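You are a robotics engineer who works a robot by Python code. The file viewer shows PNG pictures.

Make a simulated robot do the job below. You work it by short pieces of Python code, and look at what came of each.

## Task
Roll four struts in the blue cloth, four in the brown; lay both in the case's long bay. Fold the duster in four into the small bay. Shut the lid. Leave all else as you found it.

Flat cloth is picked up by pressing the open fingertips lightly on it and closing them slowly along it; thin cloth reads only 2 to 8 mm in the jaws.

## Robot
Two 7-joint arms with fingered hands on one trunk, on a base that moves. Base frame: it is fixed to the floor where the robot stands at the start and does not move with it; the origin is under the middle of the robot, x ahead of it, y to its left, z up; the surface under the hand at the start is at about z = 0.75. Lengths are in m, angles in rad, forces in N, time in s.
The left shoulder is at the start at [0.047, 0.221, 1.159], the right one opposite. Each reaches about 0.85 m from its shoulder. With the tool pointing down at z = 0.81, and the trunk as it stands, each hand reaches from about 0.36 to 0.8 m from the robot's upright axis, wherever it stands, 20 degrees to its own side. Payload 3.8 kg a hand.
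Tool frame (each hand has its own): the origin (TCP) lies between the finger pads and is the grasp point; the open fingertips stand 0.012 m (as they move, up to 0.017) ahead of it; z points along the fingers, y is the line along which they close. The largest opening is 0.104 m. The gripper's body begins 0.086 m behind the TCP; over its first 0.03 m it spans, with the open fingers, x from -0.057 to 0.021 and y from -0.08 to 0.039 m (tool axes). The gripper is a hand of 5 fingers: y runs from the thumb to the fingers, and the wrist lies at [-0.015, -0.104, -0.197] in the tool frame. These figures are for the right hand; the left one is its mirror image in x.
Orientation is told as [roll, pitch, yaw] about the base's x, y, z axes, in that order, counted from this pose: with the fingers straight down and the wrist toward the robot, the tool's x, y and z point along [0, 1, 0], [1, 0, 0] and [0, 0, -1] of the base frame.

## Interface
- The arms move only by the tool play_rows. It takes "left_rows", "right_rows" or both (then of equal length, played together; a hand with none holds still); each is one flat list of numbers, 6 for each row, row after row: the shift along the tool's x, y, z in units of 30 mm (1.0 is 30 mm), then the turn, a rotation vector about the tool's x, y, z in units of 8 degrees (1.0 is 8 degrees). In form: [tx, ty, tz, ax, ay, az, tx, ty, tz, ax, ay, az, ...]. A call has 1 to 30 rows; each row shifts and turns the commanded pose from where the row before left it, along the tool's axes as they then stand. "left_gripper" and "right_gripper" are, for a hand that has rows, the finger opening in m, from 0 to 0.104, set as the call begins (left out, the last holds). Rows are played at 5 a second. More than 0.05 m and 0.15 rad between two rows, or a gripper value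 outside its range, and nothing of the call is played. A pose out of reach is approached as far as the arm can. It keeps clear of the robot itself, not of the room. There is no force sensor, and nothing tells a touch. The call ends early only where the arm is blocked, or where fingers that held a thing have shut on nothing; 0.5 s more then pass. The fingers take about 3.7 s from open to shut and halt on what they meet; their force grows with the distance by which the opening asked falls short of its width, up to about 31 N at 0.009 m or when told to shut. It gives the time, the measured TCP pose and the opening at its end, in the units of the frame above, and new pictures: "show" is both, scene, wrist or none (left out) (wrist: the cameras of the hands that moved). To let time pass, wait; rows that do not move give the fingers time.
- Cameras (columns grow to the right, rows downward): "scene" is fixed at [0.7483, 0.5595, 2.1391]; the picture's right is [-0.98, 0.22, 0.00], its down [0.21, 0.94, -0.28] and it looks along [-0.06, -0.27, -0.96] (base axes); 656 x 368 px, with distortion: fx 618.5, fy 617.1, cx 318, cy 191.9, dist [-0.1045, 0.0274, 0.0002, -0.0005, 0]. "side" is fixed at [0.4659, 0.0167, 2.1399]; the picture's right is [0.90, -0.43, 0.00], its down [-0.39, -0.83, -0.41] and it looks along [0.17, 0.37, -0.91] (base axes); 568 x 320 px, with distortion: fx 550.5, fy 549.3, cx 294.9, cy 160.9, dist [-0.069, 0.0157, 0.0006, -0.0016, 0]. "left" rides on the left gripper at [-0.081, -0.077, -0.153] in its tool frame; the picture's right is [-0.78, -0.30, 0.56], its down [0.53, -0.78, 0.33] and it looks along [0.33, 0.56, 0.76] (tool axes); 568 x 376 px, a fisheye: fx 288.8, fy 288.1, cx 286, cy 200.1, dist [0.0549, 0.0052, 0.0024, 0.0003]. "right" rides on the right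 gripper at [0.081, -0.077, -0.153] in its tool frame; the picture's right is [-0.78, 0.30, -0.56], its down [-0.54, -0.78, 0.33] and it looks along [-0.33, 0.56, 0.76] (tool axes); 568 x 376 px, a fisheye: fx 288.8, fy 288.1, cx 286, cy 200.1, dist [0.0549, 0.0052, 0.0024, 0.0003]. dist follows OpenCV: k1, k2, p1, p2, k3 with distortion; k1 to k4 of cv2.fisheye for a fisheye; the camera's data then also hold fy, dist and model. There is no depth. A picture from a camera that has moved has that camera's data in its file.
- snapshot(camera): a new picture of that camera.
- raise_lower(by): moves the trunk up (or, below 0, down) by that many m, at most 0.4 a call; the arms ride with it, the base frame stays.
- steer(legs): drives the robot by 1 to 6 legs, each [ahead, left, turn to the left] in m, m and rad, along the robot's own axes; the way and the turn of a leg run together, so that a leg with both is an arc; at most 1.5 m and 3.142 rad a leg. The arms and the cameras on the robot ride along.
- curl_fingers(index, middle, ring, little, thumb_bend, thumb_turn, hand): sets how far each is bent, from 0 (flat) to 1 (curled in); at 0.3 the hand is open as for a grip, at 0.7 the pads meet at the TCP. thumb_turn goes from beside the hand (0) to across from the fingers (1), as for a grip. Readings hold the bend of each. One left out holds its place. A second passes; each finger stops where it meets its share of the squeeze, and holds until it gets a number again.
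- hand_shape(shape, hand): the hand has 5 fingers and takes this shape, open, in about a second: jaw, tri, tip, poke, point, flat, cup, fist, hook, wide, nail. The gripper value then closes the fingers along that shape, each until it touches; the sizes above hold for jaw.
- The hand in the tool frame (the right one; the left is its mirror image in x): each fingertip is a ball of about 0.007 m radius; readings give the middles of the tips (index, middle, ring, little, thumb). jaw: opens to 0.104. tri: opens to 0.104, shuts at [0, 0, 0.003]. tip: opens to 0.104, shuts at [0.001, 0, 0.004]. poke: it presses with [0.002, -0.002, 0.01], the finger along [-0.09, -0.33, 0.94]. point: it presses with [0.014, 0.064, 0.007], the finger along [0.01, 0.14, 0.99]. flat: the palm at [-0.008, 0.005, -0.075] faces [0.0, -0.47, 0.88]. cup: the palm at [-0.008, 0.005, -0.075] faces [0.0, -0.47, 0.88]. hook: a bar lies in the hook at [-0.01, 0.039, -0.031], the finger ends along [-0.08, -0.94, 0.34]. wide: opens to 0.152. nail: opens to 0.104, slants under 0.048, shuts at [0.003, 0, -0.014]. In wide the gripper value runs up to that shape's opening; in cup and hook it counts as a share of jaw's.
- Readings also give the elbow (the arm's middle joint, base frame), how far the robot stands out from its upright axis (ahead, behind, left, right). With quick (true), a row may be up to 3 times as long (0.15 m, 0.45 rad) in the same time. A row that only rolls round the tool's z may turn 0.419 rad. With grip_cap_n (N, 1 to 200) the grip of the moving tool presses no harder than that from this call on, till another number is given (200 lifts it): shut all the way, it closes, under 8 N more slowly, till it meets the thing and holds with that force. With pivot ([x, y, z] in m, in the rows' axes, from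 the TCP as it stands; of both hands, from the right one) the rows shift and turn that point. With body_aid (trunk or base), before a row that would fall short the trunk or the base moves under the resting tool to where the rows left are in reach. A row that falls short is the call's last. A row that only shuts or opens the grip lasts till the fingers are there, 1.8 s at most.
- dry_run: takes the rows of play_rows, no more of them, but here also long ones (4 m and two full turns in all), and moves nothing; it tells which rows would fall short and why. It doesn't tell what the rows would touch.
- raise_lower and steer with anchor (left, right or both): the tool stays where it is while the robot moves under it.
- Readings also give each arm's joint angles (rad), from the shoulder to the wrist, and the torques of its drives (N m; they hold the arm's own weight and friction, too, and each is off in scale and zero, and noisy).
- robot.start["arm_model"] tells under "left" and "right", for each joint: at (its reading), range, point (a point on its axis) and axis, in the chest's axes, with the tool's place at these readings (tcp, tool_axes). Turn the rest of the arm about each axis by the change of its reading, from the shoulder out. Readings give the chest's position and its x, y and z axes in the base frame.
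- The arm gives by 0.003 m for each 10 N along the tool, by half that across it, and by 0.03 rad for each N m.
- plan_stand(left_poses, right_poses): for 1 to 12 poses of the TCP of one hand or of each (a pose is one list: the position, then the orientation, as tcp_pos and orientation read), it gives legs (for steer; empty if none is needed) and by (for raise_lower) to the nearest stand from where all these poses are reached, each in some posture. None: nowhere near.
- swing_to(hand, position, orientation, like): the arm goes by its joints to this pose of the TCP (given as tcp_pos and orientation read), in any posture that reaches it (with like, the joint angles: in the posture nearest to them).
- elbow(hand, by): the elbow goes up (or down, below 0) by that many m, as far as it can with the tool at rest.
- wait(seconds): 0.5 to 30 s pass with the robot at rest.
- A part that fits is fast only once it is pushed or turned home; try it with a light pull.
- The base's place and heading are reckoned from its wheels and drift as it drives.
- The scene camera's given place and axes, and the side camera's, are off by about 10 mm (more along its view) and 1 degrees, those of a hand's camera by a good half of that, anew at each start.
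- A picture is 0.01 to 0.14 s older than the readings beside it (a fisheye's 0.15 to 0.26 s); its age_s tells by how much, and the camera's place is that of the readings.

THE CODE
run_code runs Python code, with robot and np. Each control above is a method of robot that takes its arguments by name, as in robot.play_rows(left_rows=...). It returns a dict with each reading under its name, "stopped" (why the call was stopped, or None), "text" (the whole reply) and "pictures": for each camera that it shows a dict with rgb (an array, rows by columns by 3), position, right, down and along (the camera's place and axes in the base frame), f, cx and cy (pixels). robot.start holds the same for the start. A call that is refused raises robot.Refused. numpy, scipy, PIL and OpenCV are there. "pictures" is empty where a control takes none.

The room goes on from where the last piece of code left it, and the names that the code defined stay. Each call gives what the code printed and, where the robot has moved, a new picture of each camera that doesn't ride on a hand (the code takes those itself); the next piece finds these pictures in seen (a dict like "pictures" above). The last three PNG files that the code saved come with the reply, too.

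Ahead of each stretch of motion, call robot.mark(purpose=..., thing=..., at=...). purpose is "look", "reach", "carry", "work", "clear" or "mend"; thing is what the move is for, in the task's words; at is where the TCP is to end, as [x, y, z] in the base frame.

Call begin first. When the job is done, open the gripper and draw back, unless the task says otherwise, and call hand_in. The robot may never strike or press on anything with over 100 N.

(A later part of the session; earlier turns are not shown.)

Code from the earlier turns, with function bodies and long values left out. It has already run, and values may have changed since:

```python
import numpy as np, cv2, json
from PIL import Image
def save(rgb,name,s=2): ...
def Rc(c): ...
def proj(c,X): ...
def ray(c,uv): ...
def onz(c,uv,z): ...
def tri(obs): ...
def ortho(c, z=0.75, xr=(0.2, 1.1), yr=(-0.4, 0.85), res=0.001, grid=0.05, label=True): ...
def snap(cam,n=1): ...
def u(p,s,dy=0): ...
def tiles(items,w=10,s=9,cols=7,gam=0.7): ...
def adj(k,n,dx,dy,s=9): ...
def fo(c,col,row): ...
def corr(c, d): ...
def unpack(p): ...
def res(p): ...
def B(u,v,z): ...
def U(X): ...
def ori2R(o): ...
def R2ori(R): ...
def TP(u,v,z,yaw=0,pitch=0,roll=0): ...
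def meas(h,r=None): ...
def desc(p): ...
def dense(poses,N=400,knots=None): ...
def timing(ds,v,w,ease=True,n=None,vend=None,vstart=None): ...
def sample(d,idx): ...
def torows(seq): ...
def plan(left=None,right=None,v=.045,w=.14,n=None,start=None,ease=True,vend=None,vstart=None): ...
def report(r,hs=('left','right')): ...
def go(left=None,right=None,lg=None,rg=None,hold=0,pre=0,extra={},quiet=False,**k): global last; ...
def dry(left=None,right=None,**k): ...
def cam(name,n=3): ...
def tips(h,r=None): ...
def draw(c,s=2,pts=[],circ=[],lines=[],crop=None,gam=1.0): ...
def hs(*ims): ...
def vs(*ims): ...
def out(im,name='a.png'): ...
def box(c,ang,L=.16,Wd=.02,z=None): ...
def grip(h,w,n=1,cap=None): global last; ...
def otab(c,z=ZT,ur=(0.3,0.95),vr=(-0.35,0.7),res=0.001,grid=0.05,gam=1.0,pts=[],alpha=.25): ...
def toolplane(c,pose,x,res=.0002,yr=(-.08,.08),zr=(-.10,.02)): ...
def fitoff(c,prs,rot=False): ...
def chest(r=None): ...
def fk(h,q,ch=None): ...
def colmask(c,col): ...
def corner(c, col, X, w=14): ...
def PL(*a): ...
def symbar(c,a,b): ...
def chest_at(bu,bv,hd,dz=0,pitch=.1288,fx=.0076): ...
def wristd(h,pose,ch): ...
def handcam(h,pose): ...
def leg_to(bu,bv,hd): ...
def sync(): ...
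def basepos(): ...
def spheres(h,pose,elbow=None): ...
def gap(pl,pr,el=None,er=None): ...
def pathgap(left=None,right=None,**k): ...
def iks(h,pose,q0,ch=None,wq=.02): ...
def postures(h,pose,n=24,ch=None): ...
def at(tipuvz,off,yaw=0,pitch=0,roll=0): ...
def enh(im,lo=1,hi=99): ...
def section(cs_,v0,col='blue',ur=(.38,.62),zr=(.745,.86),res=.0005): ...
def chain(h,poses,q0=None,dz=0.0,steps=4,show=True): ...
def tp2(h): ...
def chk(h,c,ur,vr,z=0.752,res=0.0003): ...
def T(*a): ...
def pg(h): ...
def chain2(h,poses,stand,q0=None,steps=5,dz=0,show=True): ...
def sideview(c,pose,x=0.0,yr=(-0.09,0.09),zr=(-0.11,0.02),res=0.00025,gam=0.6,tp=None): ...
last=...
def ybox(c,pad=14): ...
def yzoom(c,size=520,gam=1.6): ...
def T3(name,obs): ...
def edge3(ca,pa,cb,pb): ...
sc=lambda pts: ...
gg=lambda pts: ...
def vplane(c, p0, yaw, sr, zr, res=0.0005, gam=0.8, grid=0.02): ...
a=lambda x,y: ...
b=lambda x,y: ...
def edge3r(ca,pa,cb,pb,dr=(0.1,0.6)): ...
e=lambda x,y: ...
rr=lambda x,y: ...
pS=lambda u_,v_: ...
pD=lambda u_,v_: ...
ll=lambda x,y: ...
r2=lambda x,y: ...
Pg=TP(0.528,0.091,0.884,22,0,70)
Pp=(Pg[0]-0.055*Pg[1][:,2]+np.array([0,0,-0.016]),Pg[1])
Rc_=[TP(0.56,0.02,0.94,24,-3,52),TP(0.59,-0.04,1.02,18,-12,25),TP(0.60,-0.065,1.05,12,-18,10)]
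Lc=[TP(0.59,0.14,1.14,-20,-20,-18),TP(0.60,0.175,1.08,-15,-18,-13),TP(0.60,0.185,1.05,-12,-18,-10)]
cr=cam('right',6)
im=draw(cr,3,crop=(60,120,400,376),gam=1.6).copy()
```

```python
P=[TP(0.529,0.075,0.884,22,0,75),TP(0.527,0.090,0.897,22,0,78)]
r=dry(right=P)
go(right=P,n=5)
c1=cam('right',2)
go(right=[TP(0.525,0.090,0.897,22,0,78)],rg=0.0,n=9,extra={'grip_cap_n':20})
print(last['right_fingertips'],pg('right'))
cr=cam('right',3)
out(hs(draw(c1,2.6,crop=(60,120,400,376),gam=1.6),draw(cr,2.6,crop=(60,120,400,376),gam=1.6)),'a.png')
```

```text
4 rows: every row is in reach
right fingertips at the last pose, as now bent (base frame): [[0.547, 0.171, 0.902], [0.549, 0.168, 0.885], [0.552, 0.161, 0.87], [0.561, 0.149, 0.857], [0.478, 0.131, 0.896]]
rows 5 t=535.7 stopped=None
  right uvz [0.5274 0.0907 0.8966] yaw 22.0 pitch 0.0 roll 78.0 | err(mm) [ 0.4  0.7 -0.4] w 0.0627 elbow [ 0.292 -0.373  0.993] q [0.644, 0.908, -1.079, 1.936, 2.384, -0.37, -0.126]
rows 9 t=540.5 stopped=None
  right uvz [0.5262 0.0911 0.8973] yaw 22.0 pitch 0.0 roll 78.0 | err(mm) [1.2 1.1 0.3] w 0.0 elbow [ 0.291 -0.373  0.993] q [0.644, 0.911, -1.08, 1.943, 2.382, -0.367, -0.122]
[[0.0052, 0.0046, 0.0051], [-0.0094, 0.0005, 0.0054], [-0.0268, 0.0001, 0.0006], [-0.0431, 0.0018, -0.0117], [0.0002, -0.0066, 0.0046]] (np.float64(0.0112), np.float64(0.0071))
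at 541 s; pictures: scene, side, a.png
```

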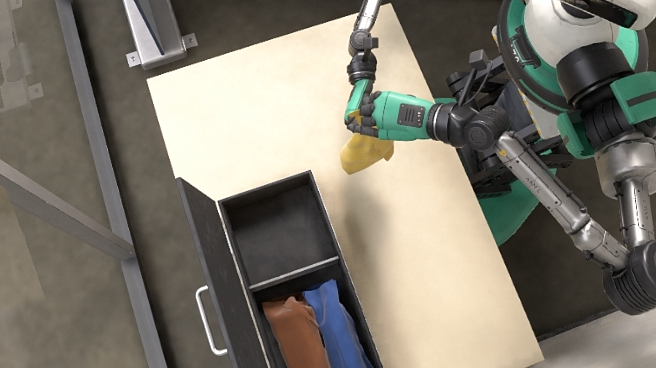

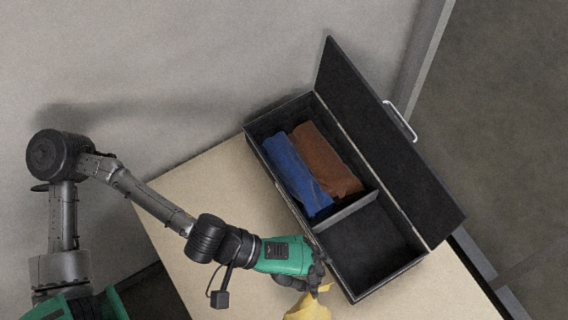

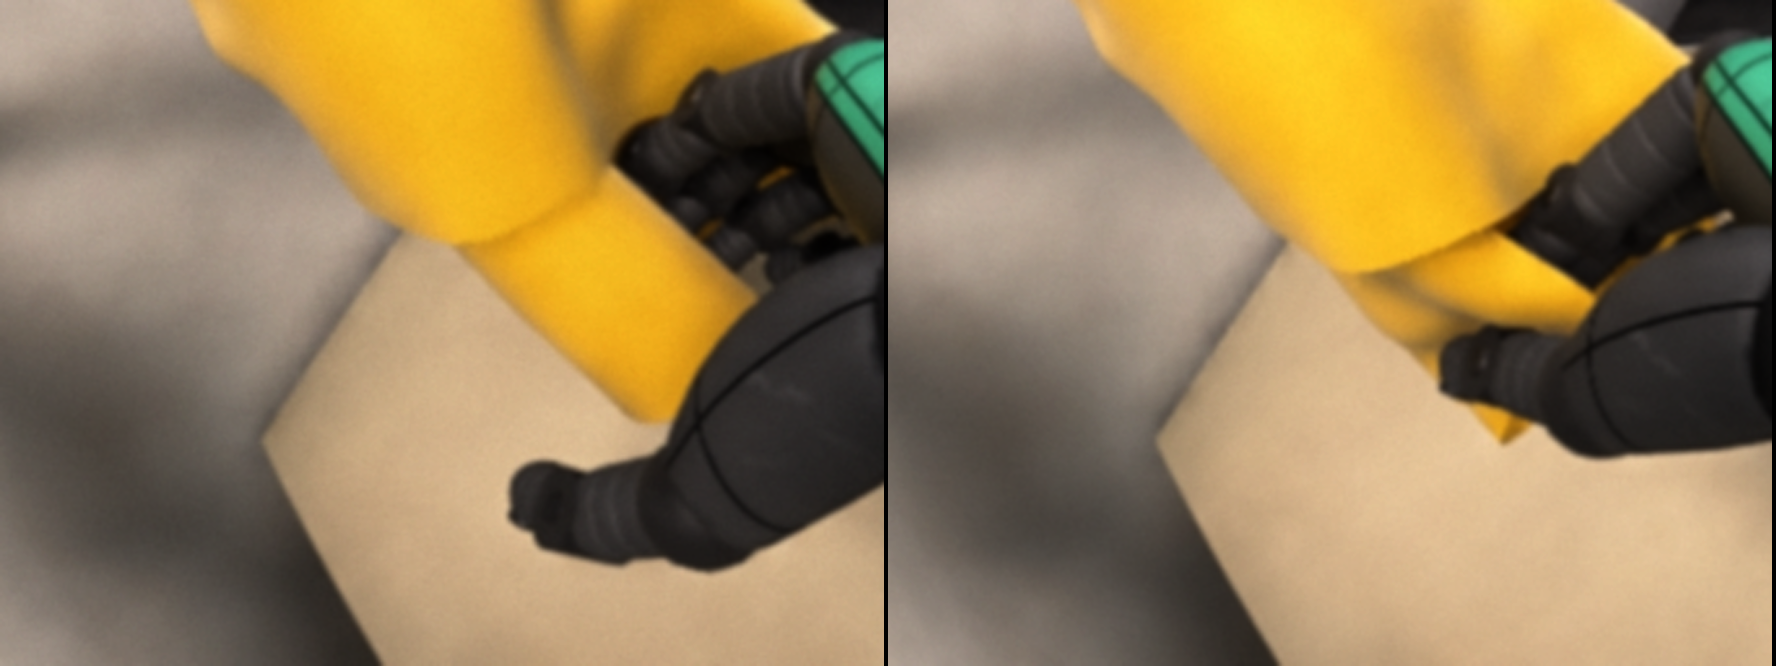

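```python
robot.mark(purpose='work',thing='duster (spread)',at=[float(x) for x in B(0.50,0.01,1.05)])
last=robot.steer(legs=[leg_to(0.03,-0.115,0)]); sync(); basepos(); report(last)
Lp=[TP(0.59,-0.15,1.10,-25,-20,-15),TP(0.62,-0.09,1.08,-22,-20,-15),TP(0.57,-0.005,1.06,-16,-20,-12),TP(0.505,0.008,1.05,-12,-20,-10)]
Rp=[TP(0.435,-0.07,0.925,24,0,72),TP(0.435,-0.11,0.965,28,0,58),TP(0.465,-0.20,1.015,22,-8,32),TP(0.505,-0.238,1.05,12,-20,10)]
r=dry(left=Lp,right=Rp); print(pathgap(left=Lp,right=Rp)); chain('left',Lp); chain('right',Rp)
S=plan(Lp,Rp); print([round(float(np.linalg.norm(p[0]-q[0])),3) for p,q in zip(S['left'],S['right'])])
```

```text
base [ 0.0286 -0.1111] heading 0.4 chest [0.0467, -0.1091, 1.1648] stands out [0.51, 0.38, 0.54, 0.51]
t=542.9 stopped=None
  left uvz [ 0.4734 -0.064   1.1602] yaw -22.1 pitch -20.0 roll -20.0 | err(mm) [0. 0. 0.] w 0.0 elbow [0.201 0.359 1.246] q [2.334, 1.122, -1.772, 2.281, 1.445, -0.763, 1.054]
  right uvz [ 0.419  -0.0845  0.8967] yaw 22.1 pitch 0.0 roll 78.0 | err(mm) [0. 0. 0.] w 0.0 elbow [ 0.186 -0.548  0.993] q [0.641, 0.911, -1.079, 1.943, 2.384, -0.367, -0.126]
15 rows: every row is in reach
left fingertips at the last pose, as now bent (base frame): [[0.505, 0.055, 1.048], [0.505, 0.073, 1.044], [0.506, 0.089, 1.044], [0.543, 0.104, 1.068], [0.501, 0.065, 1.048]]
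right fingertips at the last pose, as now bent (base frame): [[0.532, -0.173, 1.048], [0.534, -0.187, 1.044], [0.538, -0.205, 1.045], [0.543, -0.223, 1.055], [0.523, -0.182, 1.044]]
((0.123, (4, 6)), 6)
l [ 0.59 -0.15  1.1 ] err 0.0001 [ 2.13  0.65 -1.84  1.83  1.22 -0.62  1.12] elb [0.304 0.261 1.258] wr [ 0.471 -0.022  1.24 ]
l [ 0.62 -0.09  1.08] err 0.0001 [ 2.1   0.76 -1.89  1.81  1.25 -0.56  1.  ] elb [0.29  0.288 1.243] wr [0.494 0.031 1.22 ]
l [ 0.57  -0.005  1.06 ] err 0.0001 [ 2.15  1.08 -1.93  2.12  1.04 -0.68  1.13] elb [0.225 0.352 1.222] wr [0.429 0.093 1.203]
l [0.505 0.008 1.05 ] err 0.0001 [ 2.17  1.23 -1.93  2.39  0.88 -0.87  1.3 ] elb [0.188 0.374 1.207] wr [0.355 0.09  1.194]
r [ 0.435 -0.07   0.925] err 0.0002 [ 0.95  0.92 -1.29  1.96  2.21 -0.32  0.15] elb [ 0.226 -0.55   1.03 ] wr [ 0.418 -0.288  0.972]
r [ 0.435 -0.11   0.965] err 0.0001 [ 1.27  1.06 -1.42  2.08  1.98 -0.46  0.44] elb [ 0.229 -0.575  1.095] wr [ 0.425 -0.314  1.057]
r [ 0.465 -0.2    1.015] err 0.0001 [ 1.52  1.3  -1.39  2.26  1.5  -0.67  0.75] elb [ 0.181 -0.608  1.146] wr [ 0.393 -0.356  1.158]
r [ 0.505 -0.238  1.05 ] err 0.0002 [ 1.61  1.26 -1.35  2.39  0.88 -0.99  1.16] elb [ 0.192 -0.603  1.155] wr [ 0.355 -0.32   1.194]
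[0.27, 0.266, 0.261, 0.256, 0.252, 0.247, 0.229, 0.218, 0.211, 0.212, 0.221, 0.227, 0.232, 0.238, 0.244, 0.246]
at 543 s; pictures: scene, side
```

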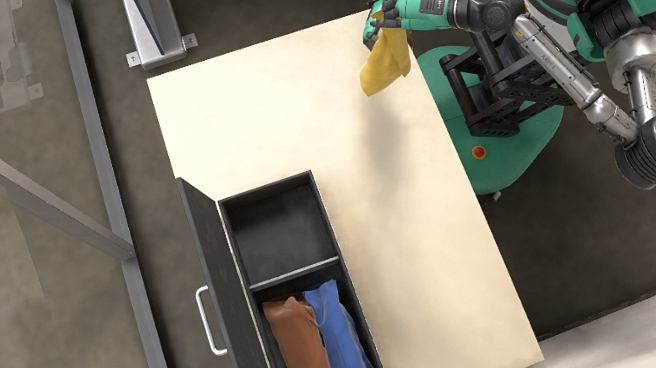

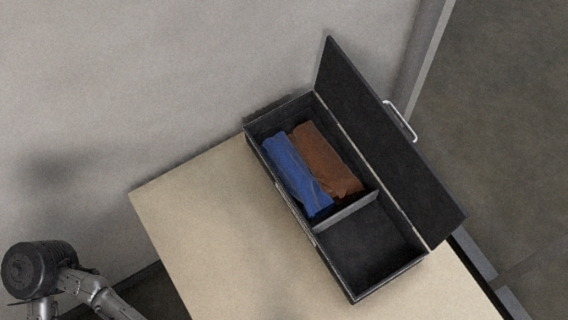

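```python
go(left=Lp[:2],right=Rp[:2],n=9,hold=1)
print(pg('left'),pg('right'))
cl=cam('left',2); cr=cam('right',2); cs=cam('scene',2)
out(vs(hs(draw(cl,1.5,gam=1.0),draw(cr,1.5,gam=1.4)),draw(cs,3.5,crop=(240,0,480,150))),'a.png')
```

```text
rows 10 t=546.5 stopped=None
  left uvz [ 0.6206 -0.0891  1.0791] yaw -22.1 pitch -19.9 roll -15.0 | err(mm) [ 0.6  0.9 -0.9] w 0.0 elbow [0.291 0.29  1.241] q [2.091, 0.763, -1.88, 1.806, 1.25, -0.565, 0.995]
  right uvz [ 0.4358 -0.1092  0.9647] yaw 27.9 pitch -0.1 roll 58.0 | err(mm) [ 0.8  0.8 -0.3] w 0.0 elbow [ 0.229 -0.574  1.098] q [1.283, 1.065, -1.433, 2.08, 1.986, -0.452, 0.426]
(np.float64(0.0049), np.float64(0.0008)) (np.float64(0.0112), np.float64(0.0071))
at 547 s; pictures: scene, side, a.png
```

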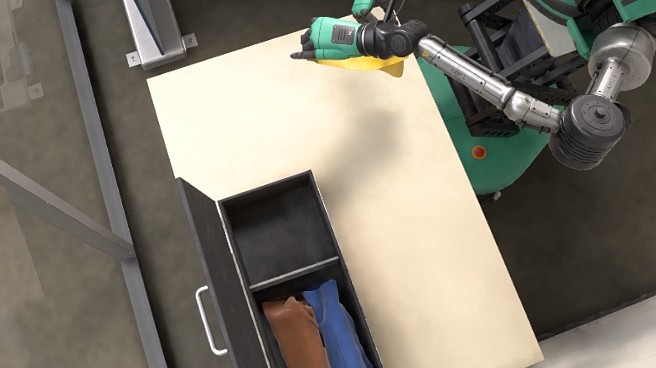

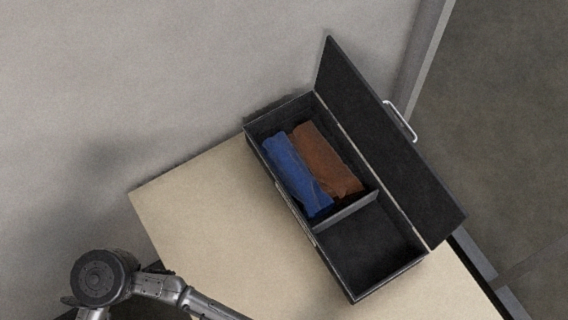

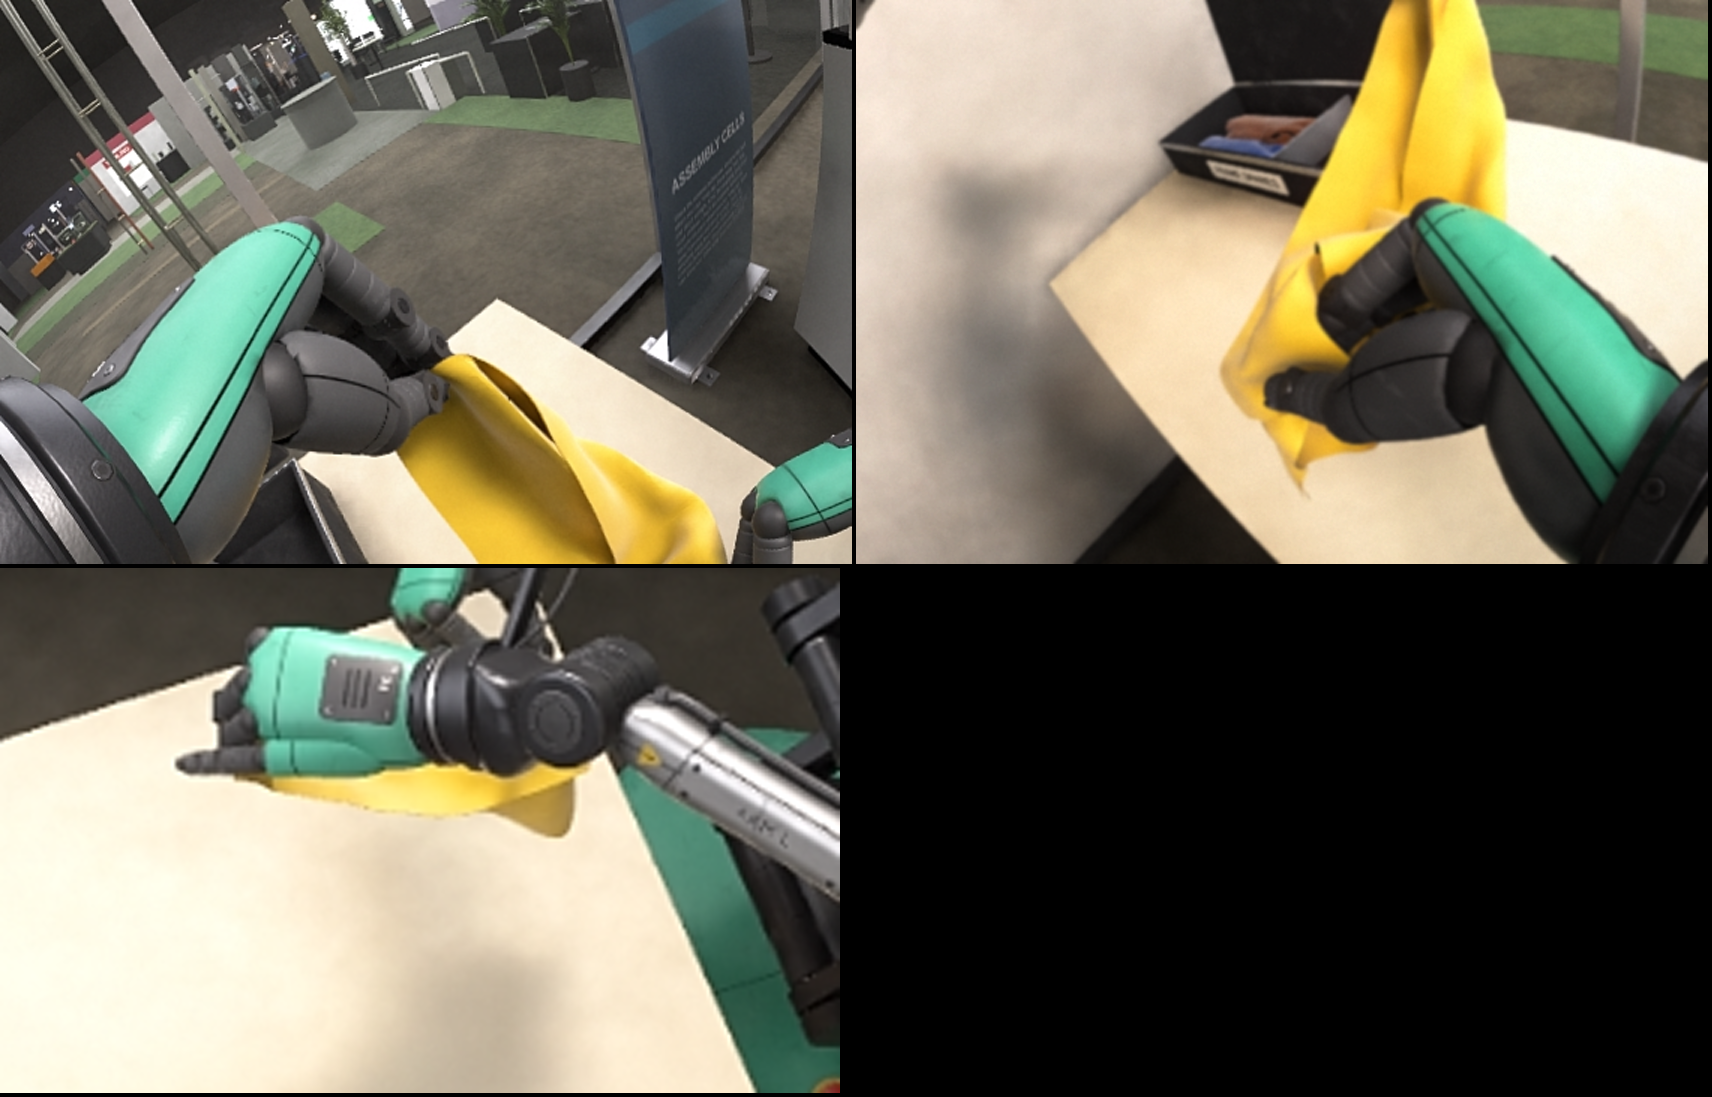

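```python
cl=cam('left',4); cr=cam('right',6)
out(hs(draw(cr,2.9,crop=(200,0,480,350),gam=2.2),draw(cl,3.6,crop=(240,190,568,376),gam=1.5)),'a.png')
```

```text
at 548 s; pictures: none, as the robot has not moved
```

```python
def out(im,name='a.png'):
    m=max(im.shape[:2])
    if m>1900: im=cv2.resize(im,None,fx=1900/m,fy=1900/m,interpolation=cv2.INTER_AREA); print('scaled',round(1900/m,3))
    Image.fromarray(im).save(name)
out(draw(cr,2.9,crop=(200,0,480,350),gam=2.2),'a.png'); out(draw(cl,3.6,crop=(240,190,568,376),gam=1.5),'b.png')
```

```text
at 548 s; pictures: a.png, b.png
```

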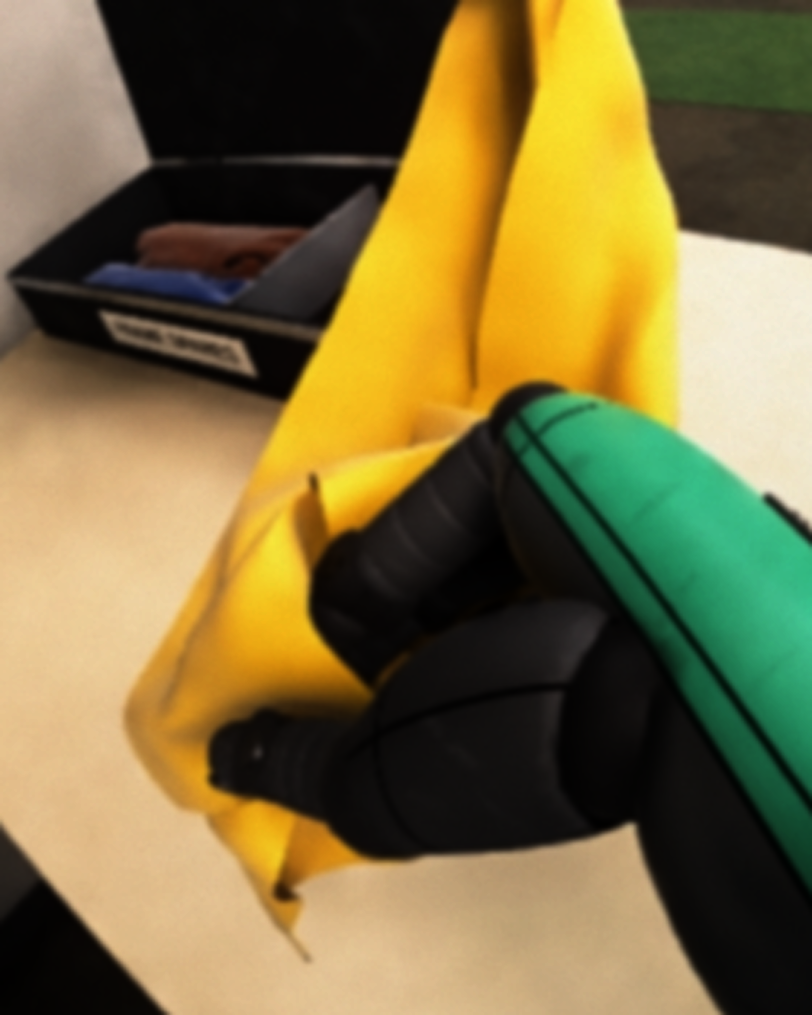

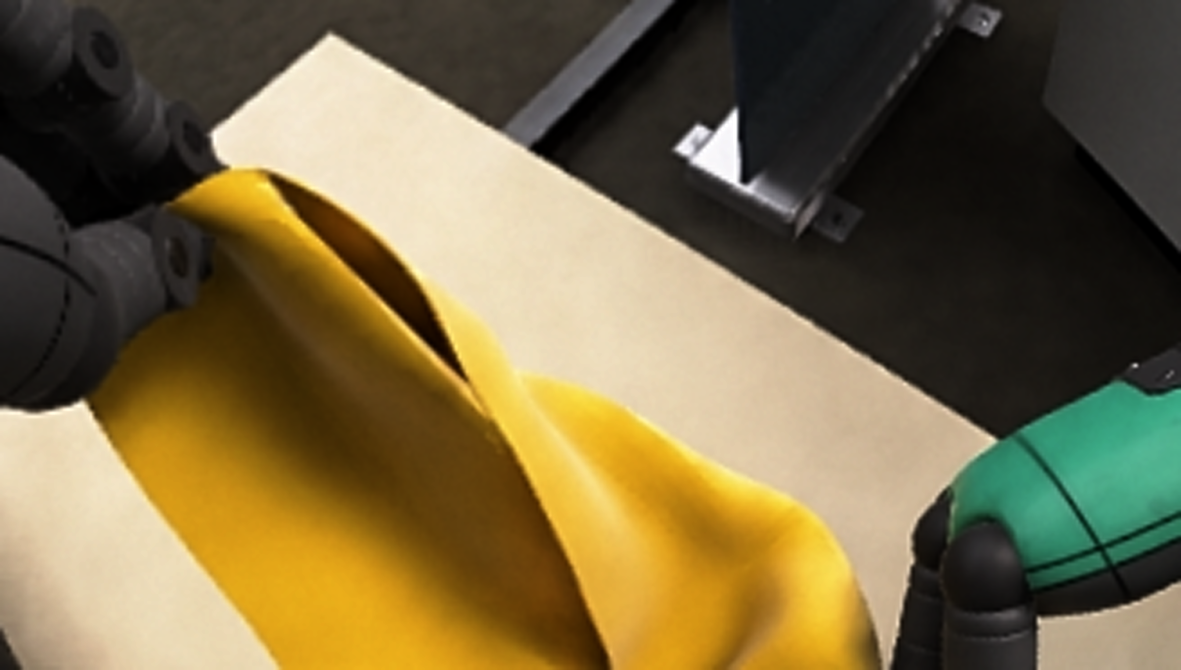

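```python
Lp2=[TP(0.595,0.0,1.06,-18,-20,-12),TP(0.56,0.045,1.05,-14,-20,-10)]
Rp2=[TP(0.48,-0.16,1.02,22,-8,32),TP(0.55,-0.195,1.06,14,-20,10)]
r=dry(left=Lp2,right=Rp2); print(pathgap(left=Lp2,right=Rp2))
S=plan(Lp2,Rp2); print([round(float(np.linalg.norm(p[0]-q[0])),3) for p,q in zip(S['left'],S['right'])])
if 'every row' in r['text']:
    go(left=Lp2,right=Rp2,n=9,hold=1)
print(pg('left'),pg('right'))
cl=cam('left',2); cr=cam('right',2); cs=cam('scene',2)
out(vs(hs(draw(cl,1.5,gam=1.0),draw(cr,1.5,gam=1.4)),draw(cs,3.5,crop=(240,0,480,170))),'a.png')
```

```text
9 rows: every row is in reach
left fingertips at the last pose, as now bent (base frame): [[0.555, 0.098, 1.048], [0.555, 0.116, 1.044], [0.558, 0.132, 1.044], [0.595, 0.145, 1.068], [0.552, 0.108, 1.048]]
right fingertips at the last pose, as now bent (base frame): [[0.572, -0.125, 1.058], [0.574, -0.139, 1.054], [0.579, -0.157, 1.055], [0.584, -0.174, 1.065], [0.563, -0.134, 1.054]]
((0.126, (4, 6)), 0)
[0.219, 0.21, 0.2, 0.196, 0.199, 0.205, 0.215, 0.226, 0.235, 0.24]
rows 10 t=550.7 stopped=None
  left uvz [0.5609 0.0461 1.05  ] yaw -14.0 pitch -19.8 roll -10.1 | err(mm) [0.9 1.1 0. ] w 0.0 elbow [0.191 0.375 1.205] q [2.159, 1.229, -1.96, 2.175, 1.042, -0.702, 1.035]
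  right uvz [ 0.5509 -0.1937  1.0604] yaw 14.1 pitch -20.0 roll 9.8 | err(mm) [0.9 1.3 0.4] w 0.0 elbow [ 0.249 -0.569  1.174] q [1.765, 1.037, -1.499, 2.199, 0.888, -0.97, 1.175]
(np.float64(0.0051), np.float64(0.001)) (np.float64(0.0119), np.float64(0.0078))
at 551 s; pictures: scene, side, a.png
```

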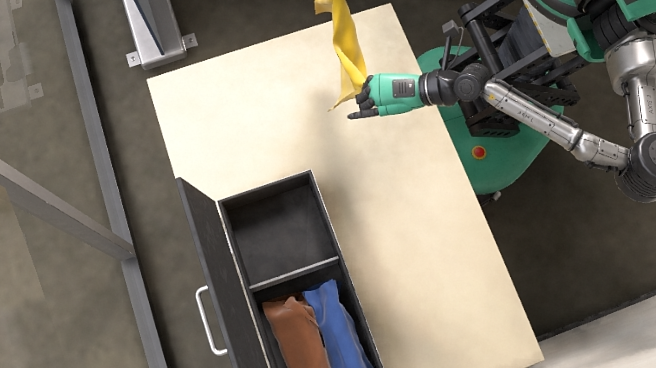

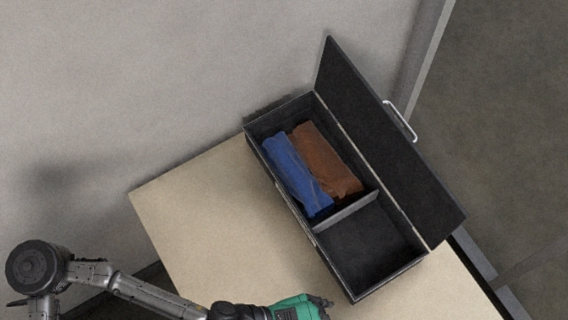

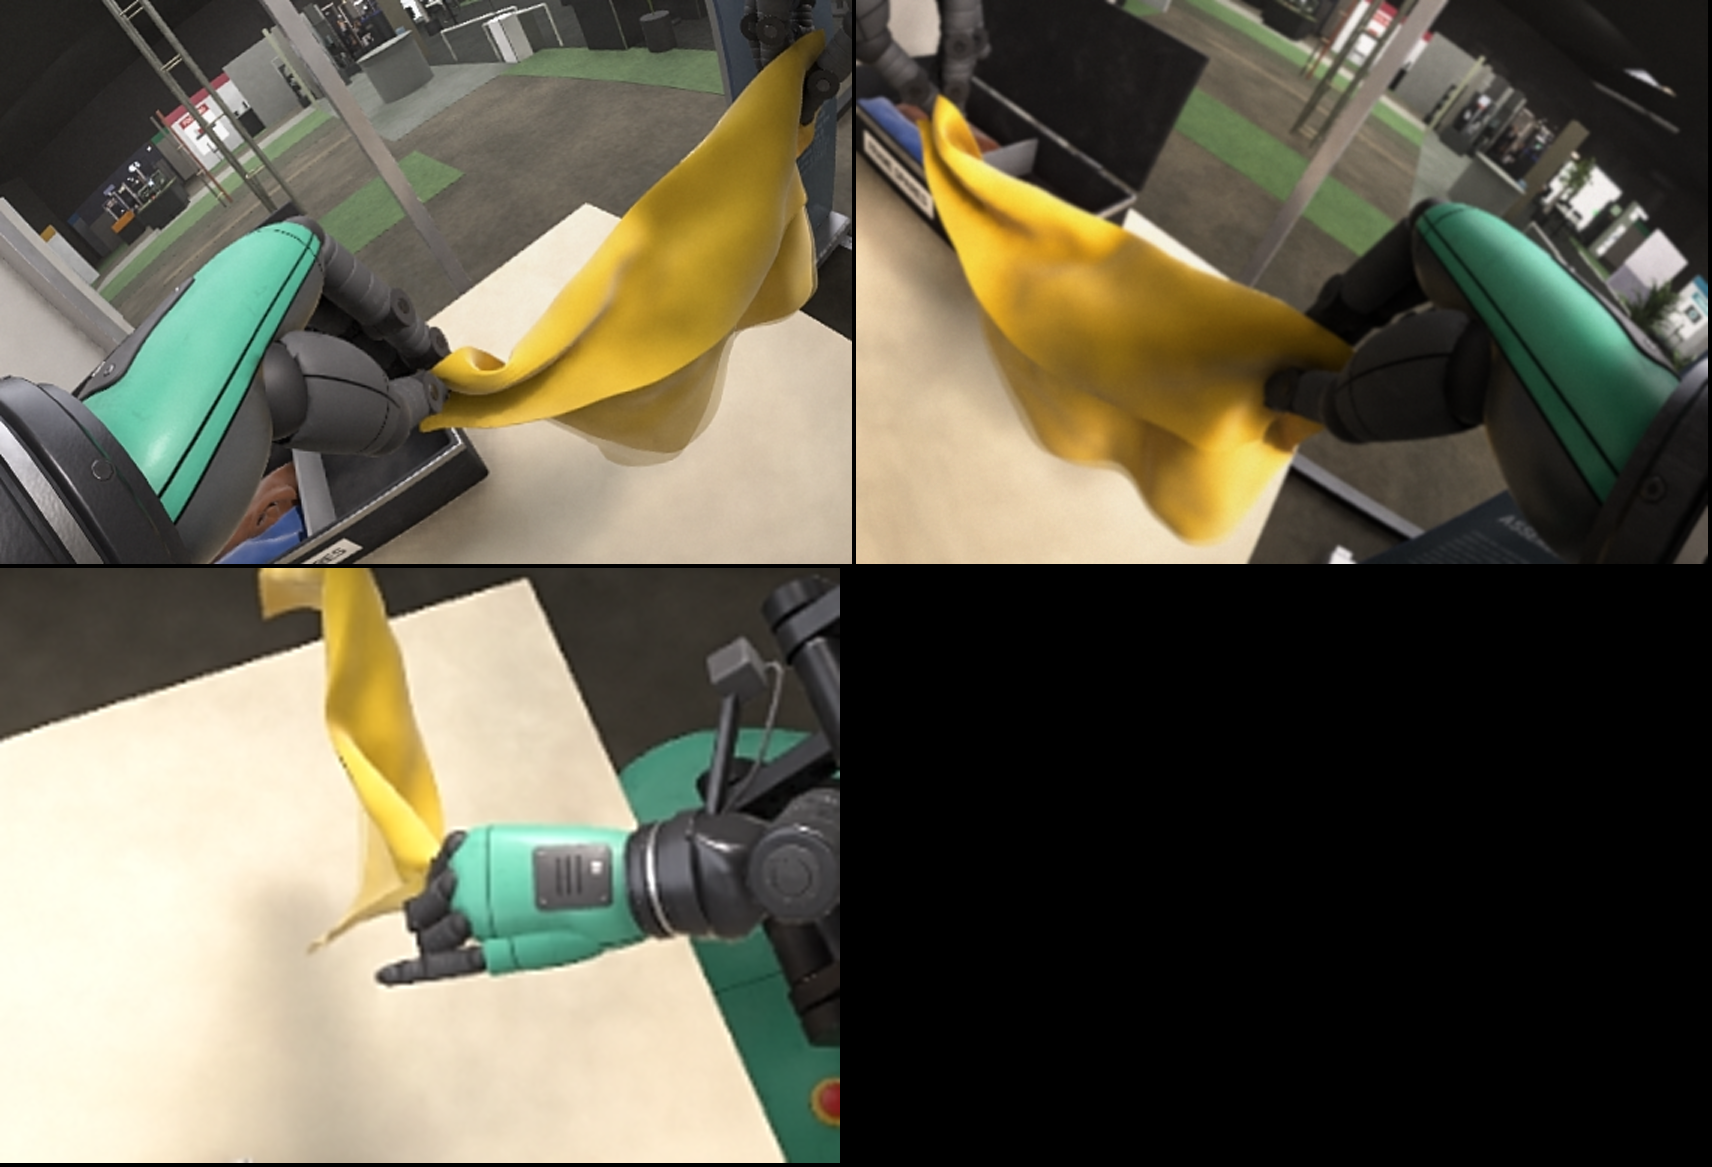

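```python
cl=cam('left',3); cr=cam('right',4); cs=cam('scene',4)
out(vs(hs(draw(cl,1.5,gam=1.0),draw(cr,1.5,gam=1.4)),hs(vplane(cl,(0.555,-0.075),-90,(-0.2,0.2),(0.74,1.1),res=0.0006,gam=1.2),vplane(cr,(0.555,-0.075),-90,(-0.2,0.2),(0.74,1.1),res=0.0006,gam=1.5),draw(cs,4,crop=(290,0,400,130)))),'a.png')
print(U(cl['position']),U(cr['position']))
```

```text
[0.4217 0.0275 1.1808] [ 0.416  -0.1731  1.1826]
at 553 s; pictures: a.png
```

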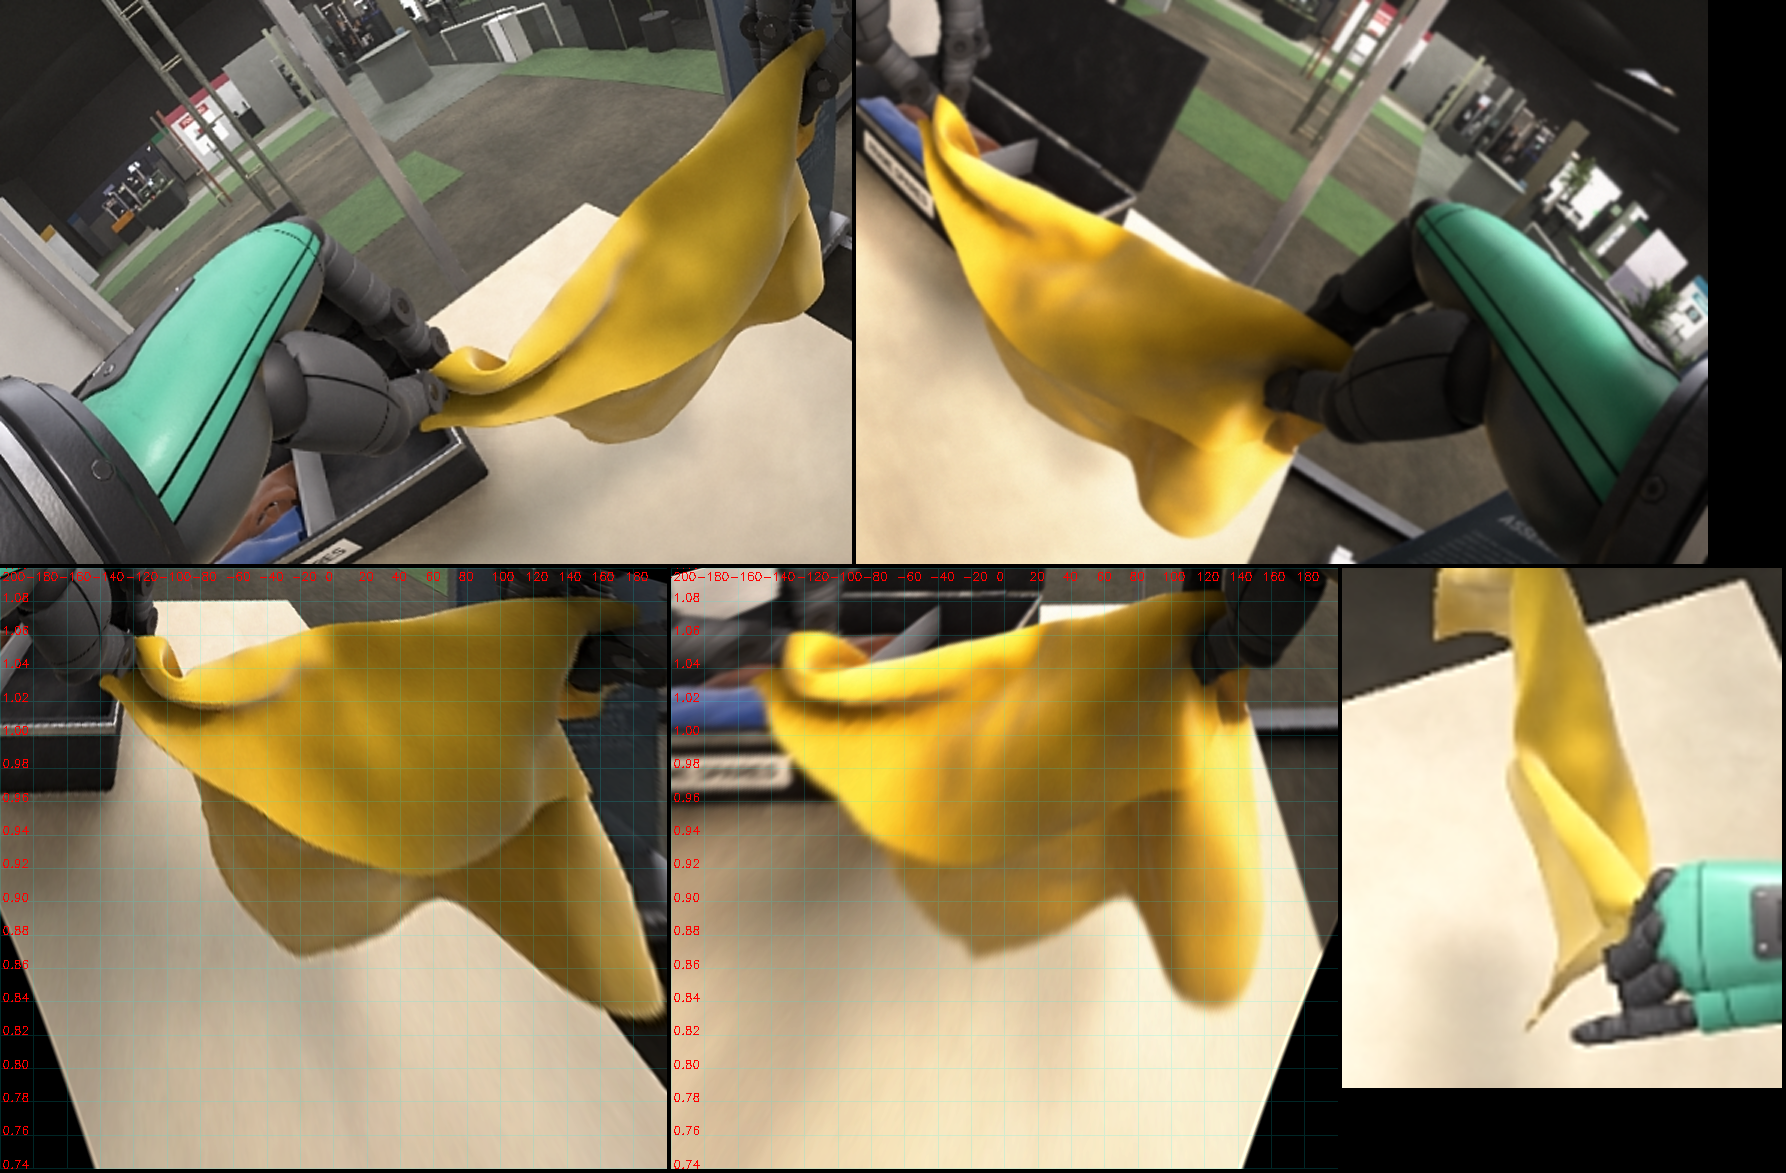

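```python
def pair(u_,z_,vc=-0.122,half=0.13,yaw=12,pitch=-18,roll=8,du=0,dz=0):
    return TP(u_+du,vc+half,z_+dz,-yaw,pitch,-roll),TP(u_-du,vc-half,z_-dz,yaw,pitch,roll)
W=[pair(0.50,1.035,vc=-0.10,half=0.127),pair(0.455,0.995,pitch=-12),pair(0.48,0.945,pitch=-12),pair(0.56,0.878),pair(0.64,0.82,pitch=-20)]
Lp=[w[0] for w in W]; Rp=[w[1] for w in W]
W2=[pair(0.68,0.79,pitch=-20),pair(0.705,0.77,pitch=-20)]
r=dry(left=Lp+[w[0] for w in W2],right=Rp+[w[1] for w in W2]); print(pathgap(left=Lp,right=Rp))
if 'every row' in r['text']:
    robot.mark(purpose='work',thing='duster (lay flat)',at=[float(x) for x in B(0.705,0.008,0.77)])
    go(left=Lp,right=Rp,v=0.03)
print(pg('left'),pg('right'))
cl=cam('left',2); cr=cam('right',2); cs=cam('scene',3)
out(vs(hs(draw(cl,1.5,gam=1.0),draw(cr,1.5,gam=1.4)),otab(cs,0.755,(0.33,0.8),(-0.33,0.12),0.0008,0.05,gam=1.3)),'a.png')
```

```text
14 rows: every row is in reach
left fingertips at the last pose, as now bent (base frame): [[0.703, 0.077, 0.768], [0.703, 0.095, 0.764], [0.704, 0.111, 0.765], [0.741, 0.125, 0.789], [0.7, 0.086, 0.768]]
right fingertips at the last pose, as now bent (base frame): [[0.733, -0.166, 0.768], [0.734, -0.18, 0.764], [0.738, -0.198, 0.765], [0.742, -0.215, 0.776], [0.722, -0.174, 0.763]]
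((0.137, (12, 12)), 3)
rows 15 t=556.6 stopped=None
  left uvz [0.6406 0.0085 0.8201] yaw -11.9 pitch -19.7 roll -8.3 | err(mm) [0.6 0.5 0.1] w 0.0 elbow [0.296 0.299 1.126] q [1.599, 0.796, -2.005, 1.684, 0.164, -0.517, 1.737]
  right uvz [ 0.6402 -0.2505  0.82  ] yaw 12.1 pitch -19.9 roll 8.2 | err(mm) [0.2 1.5 0. ] w 0.0 elbow [ 0.269 -0.541  1.087] q [1.351, 0.888, -1.688, 1.689, 0.271, -0.51, 1.419]
(np.float64(0.0051), np.float64(0.001)) (np.float64(0.0119), np.float64(0.0078))
at 557 s; pictures: scene, side, a.png
```

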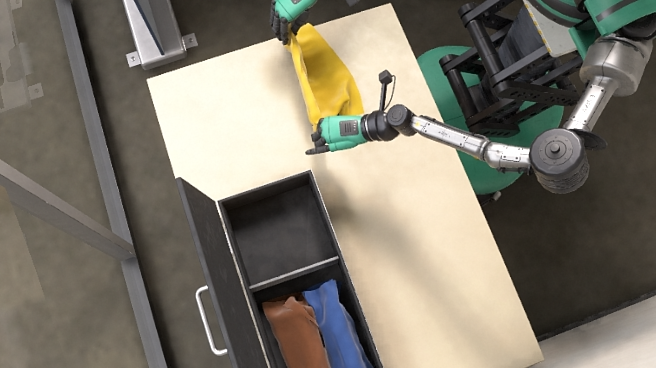

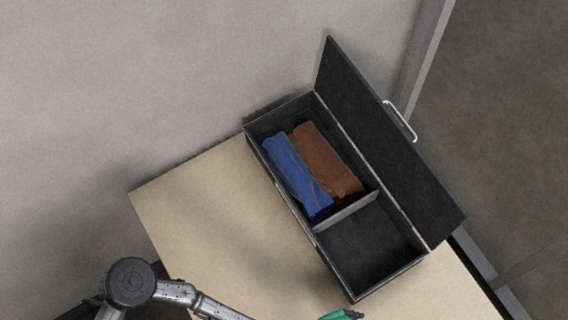

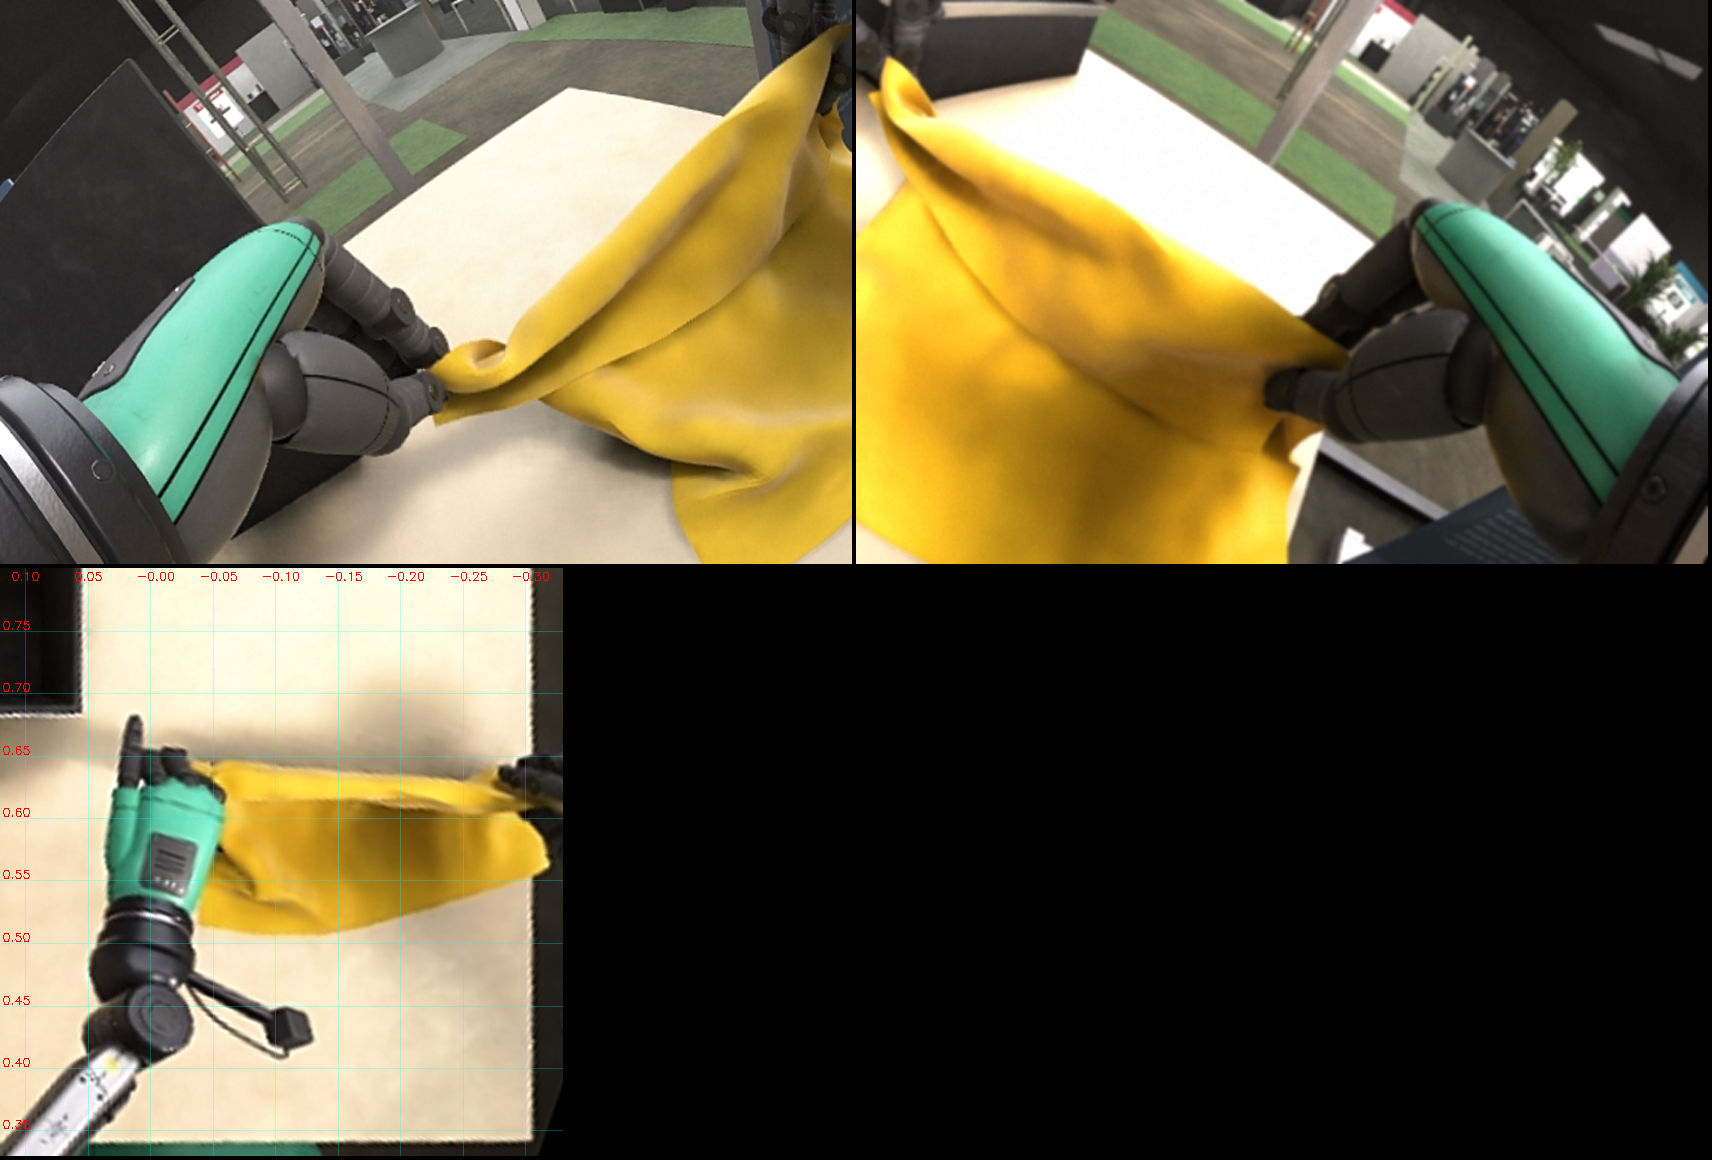

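```python
cl=cam('left',3); cr=cam('right',3); cs=cam('scene',8)
out(vs(otab(cs,0.755,(0.46,0.70),(-0.36,0.06),0.0004,0.02,gam=1.6),otab(cl,0.755,(0.46,0.70),(-0.36,0.06),0.0004,0.02,gam=1.3),otab(cr,0.755,(0.46,0.70),(-0.36,0.06),0.0004,0.02,gam=1.8)),'a.png')
```

```text
at 557 s; pictures: a.png
```

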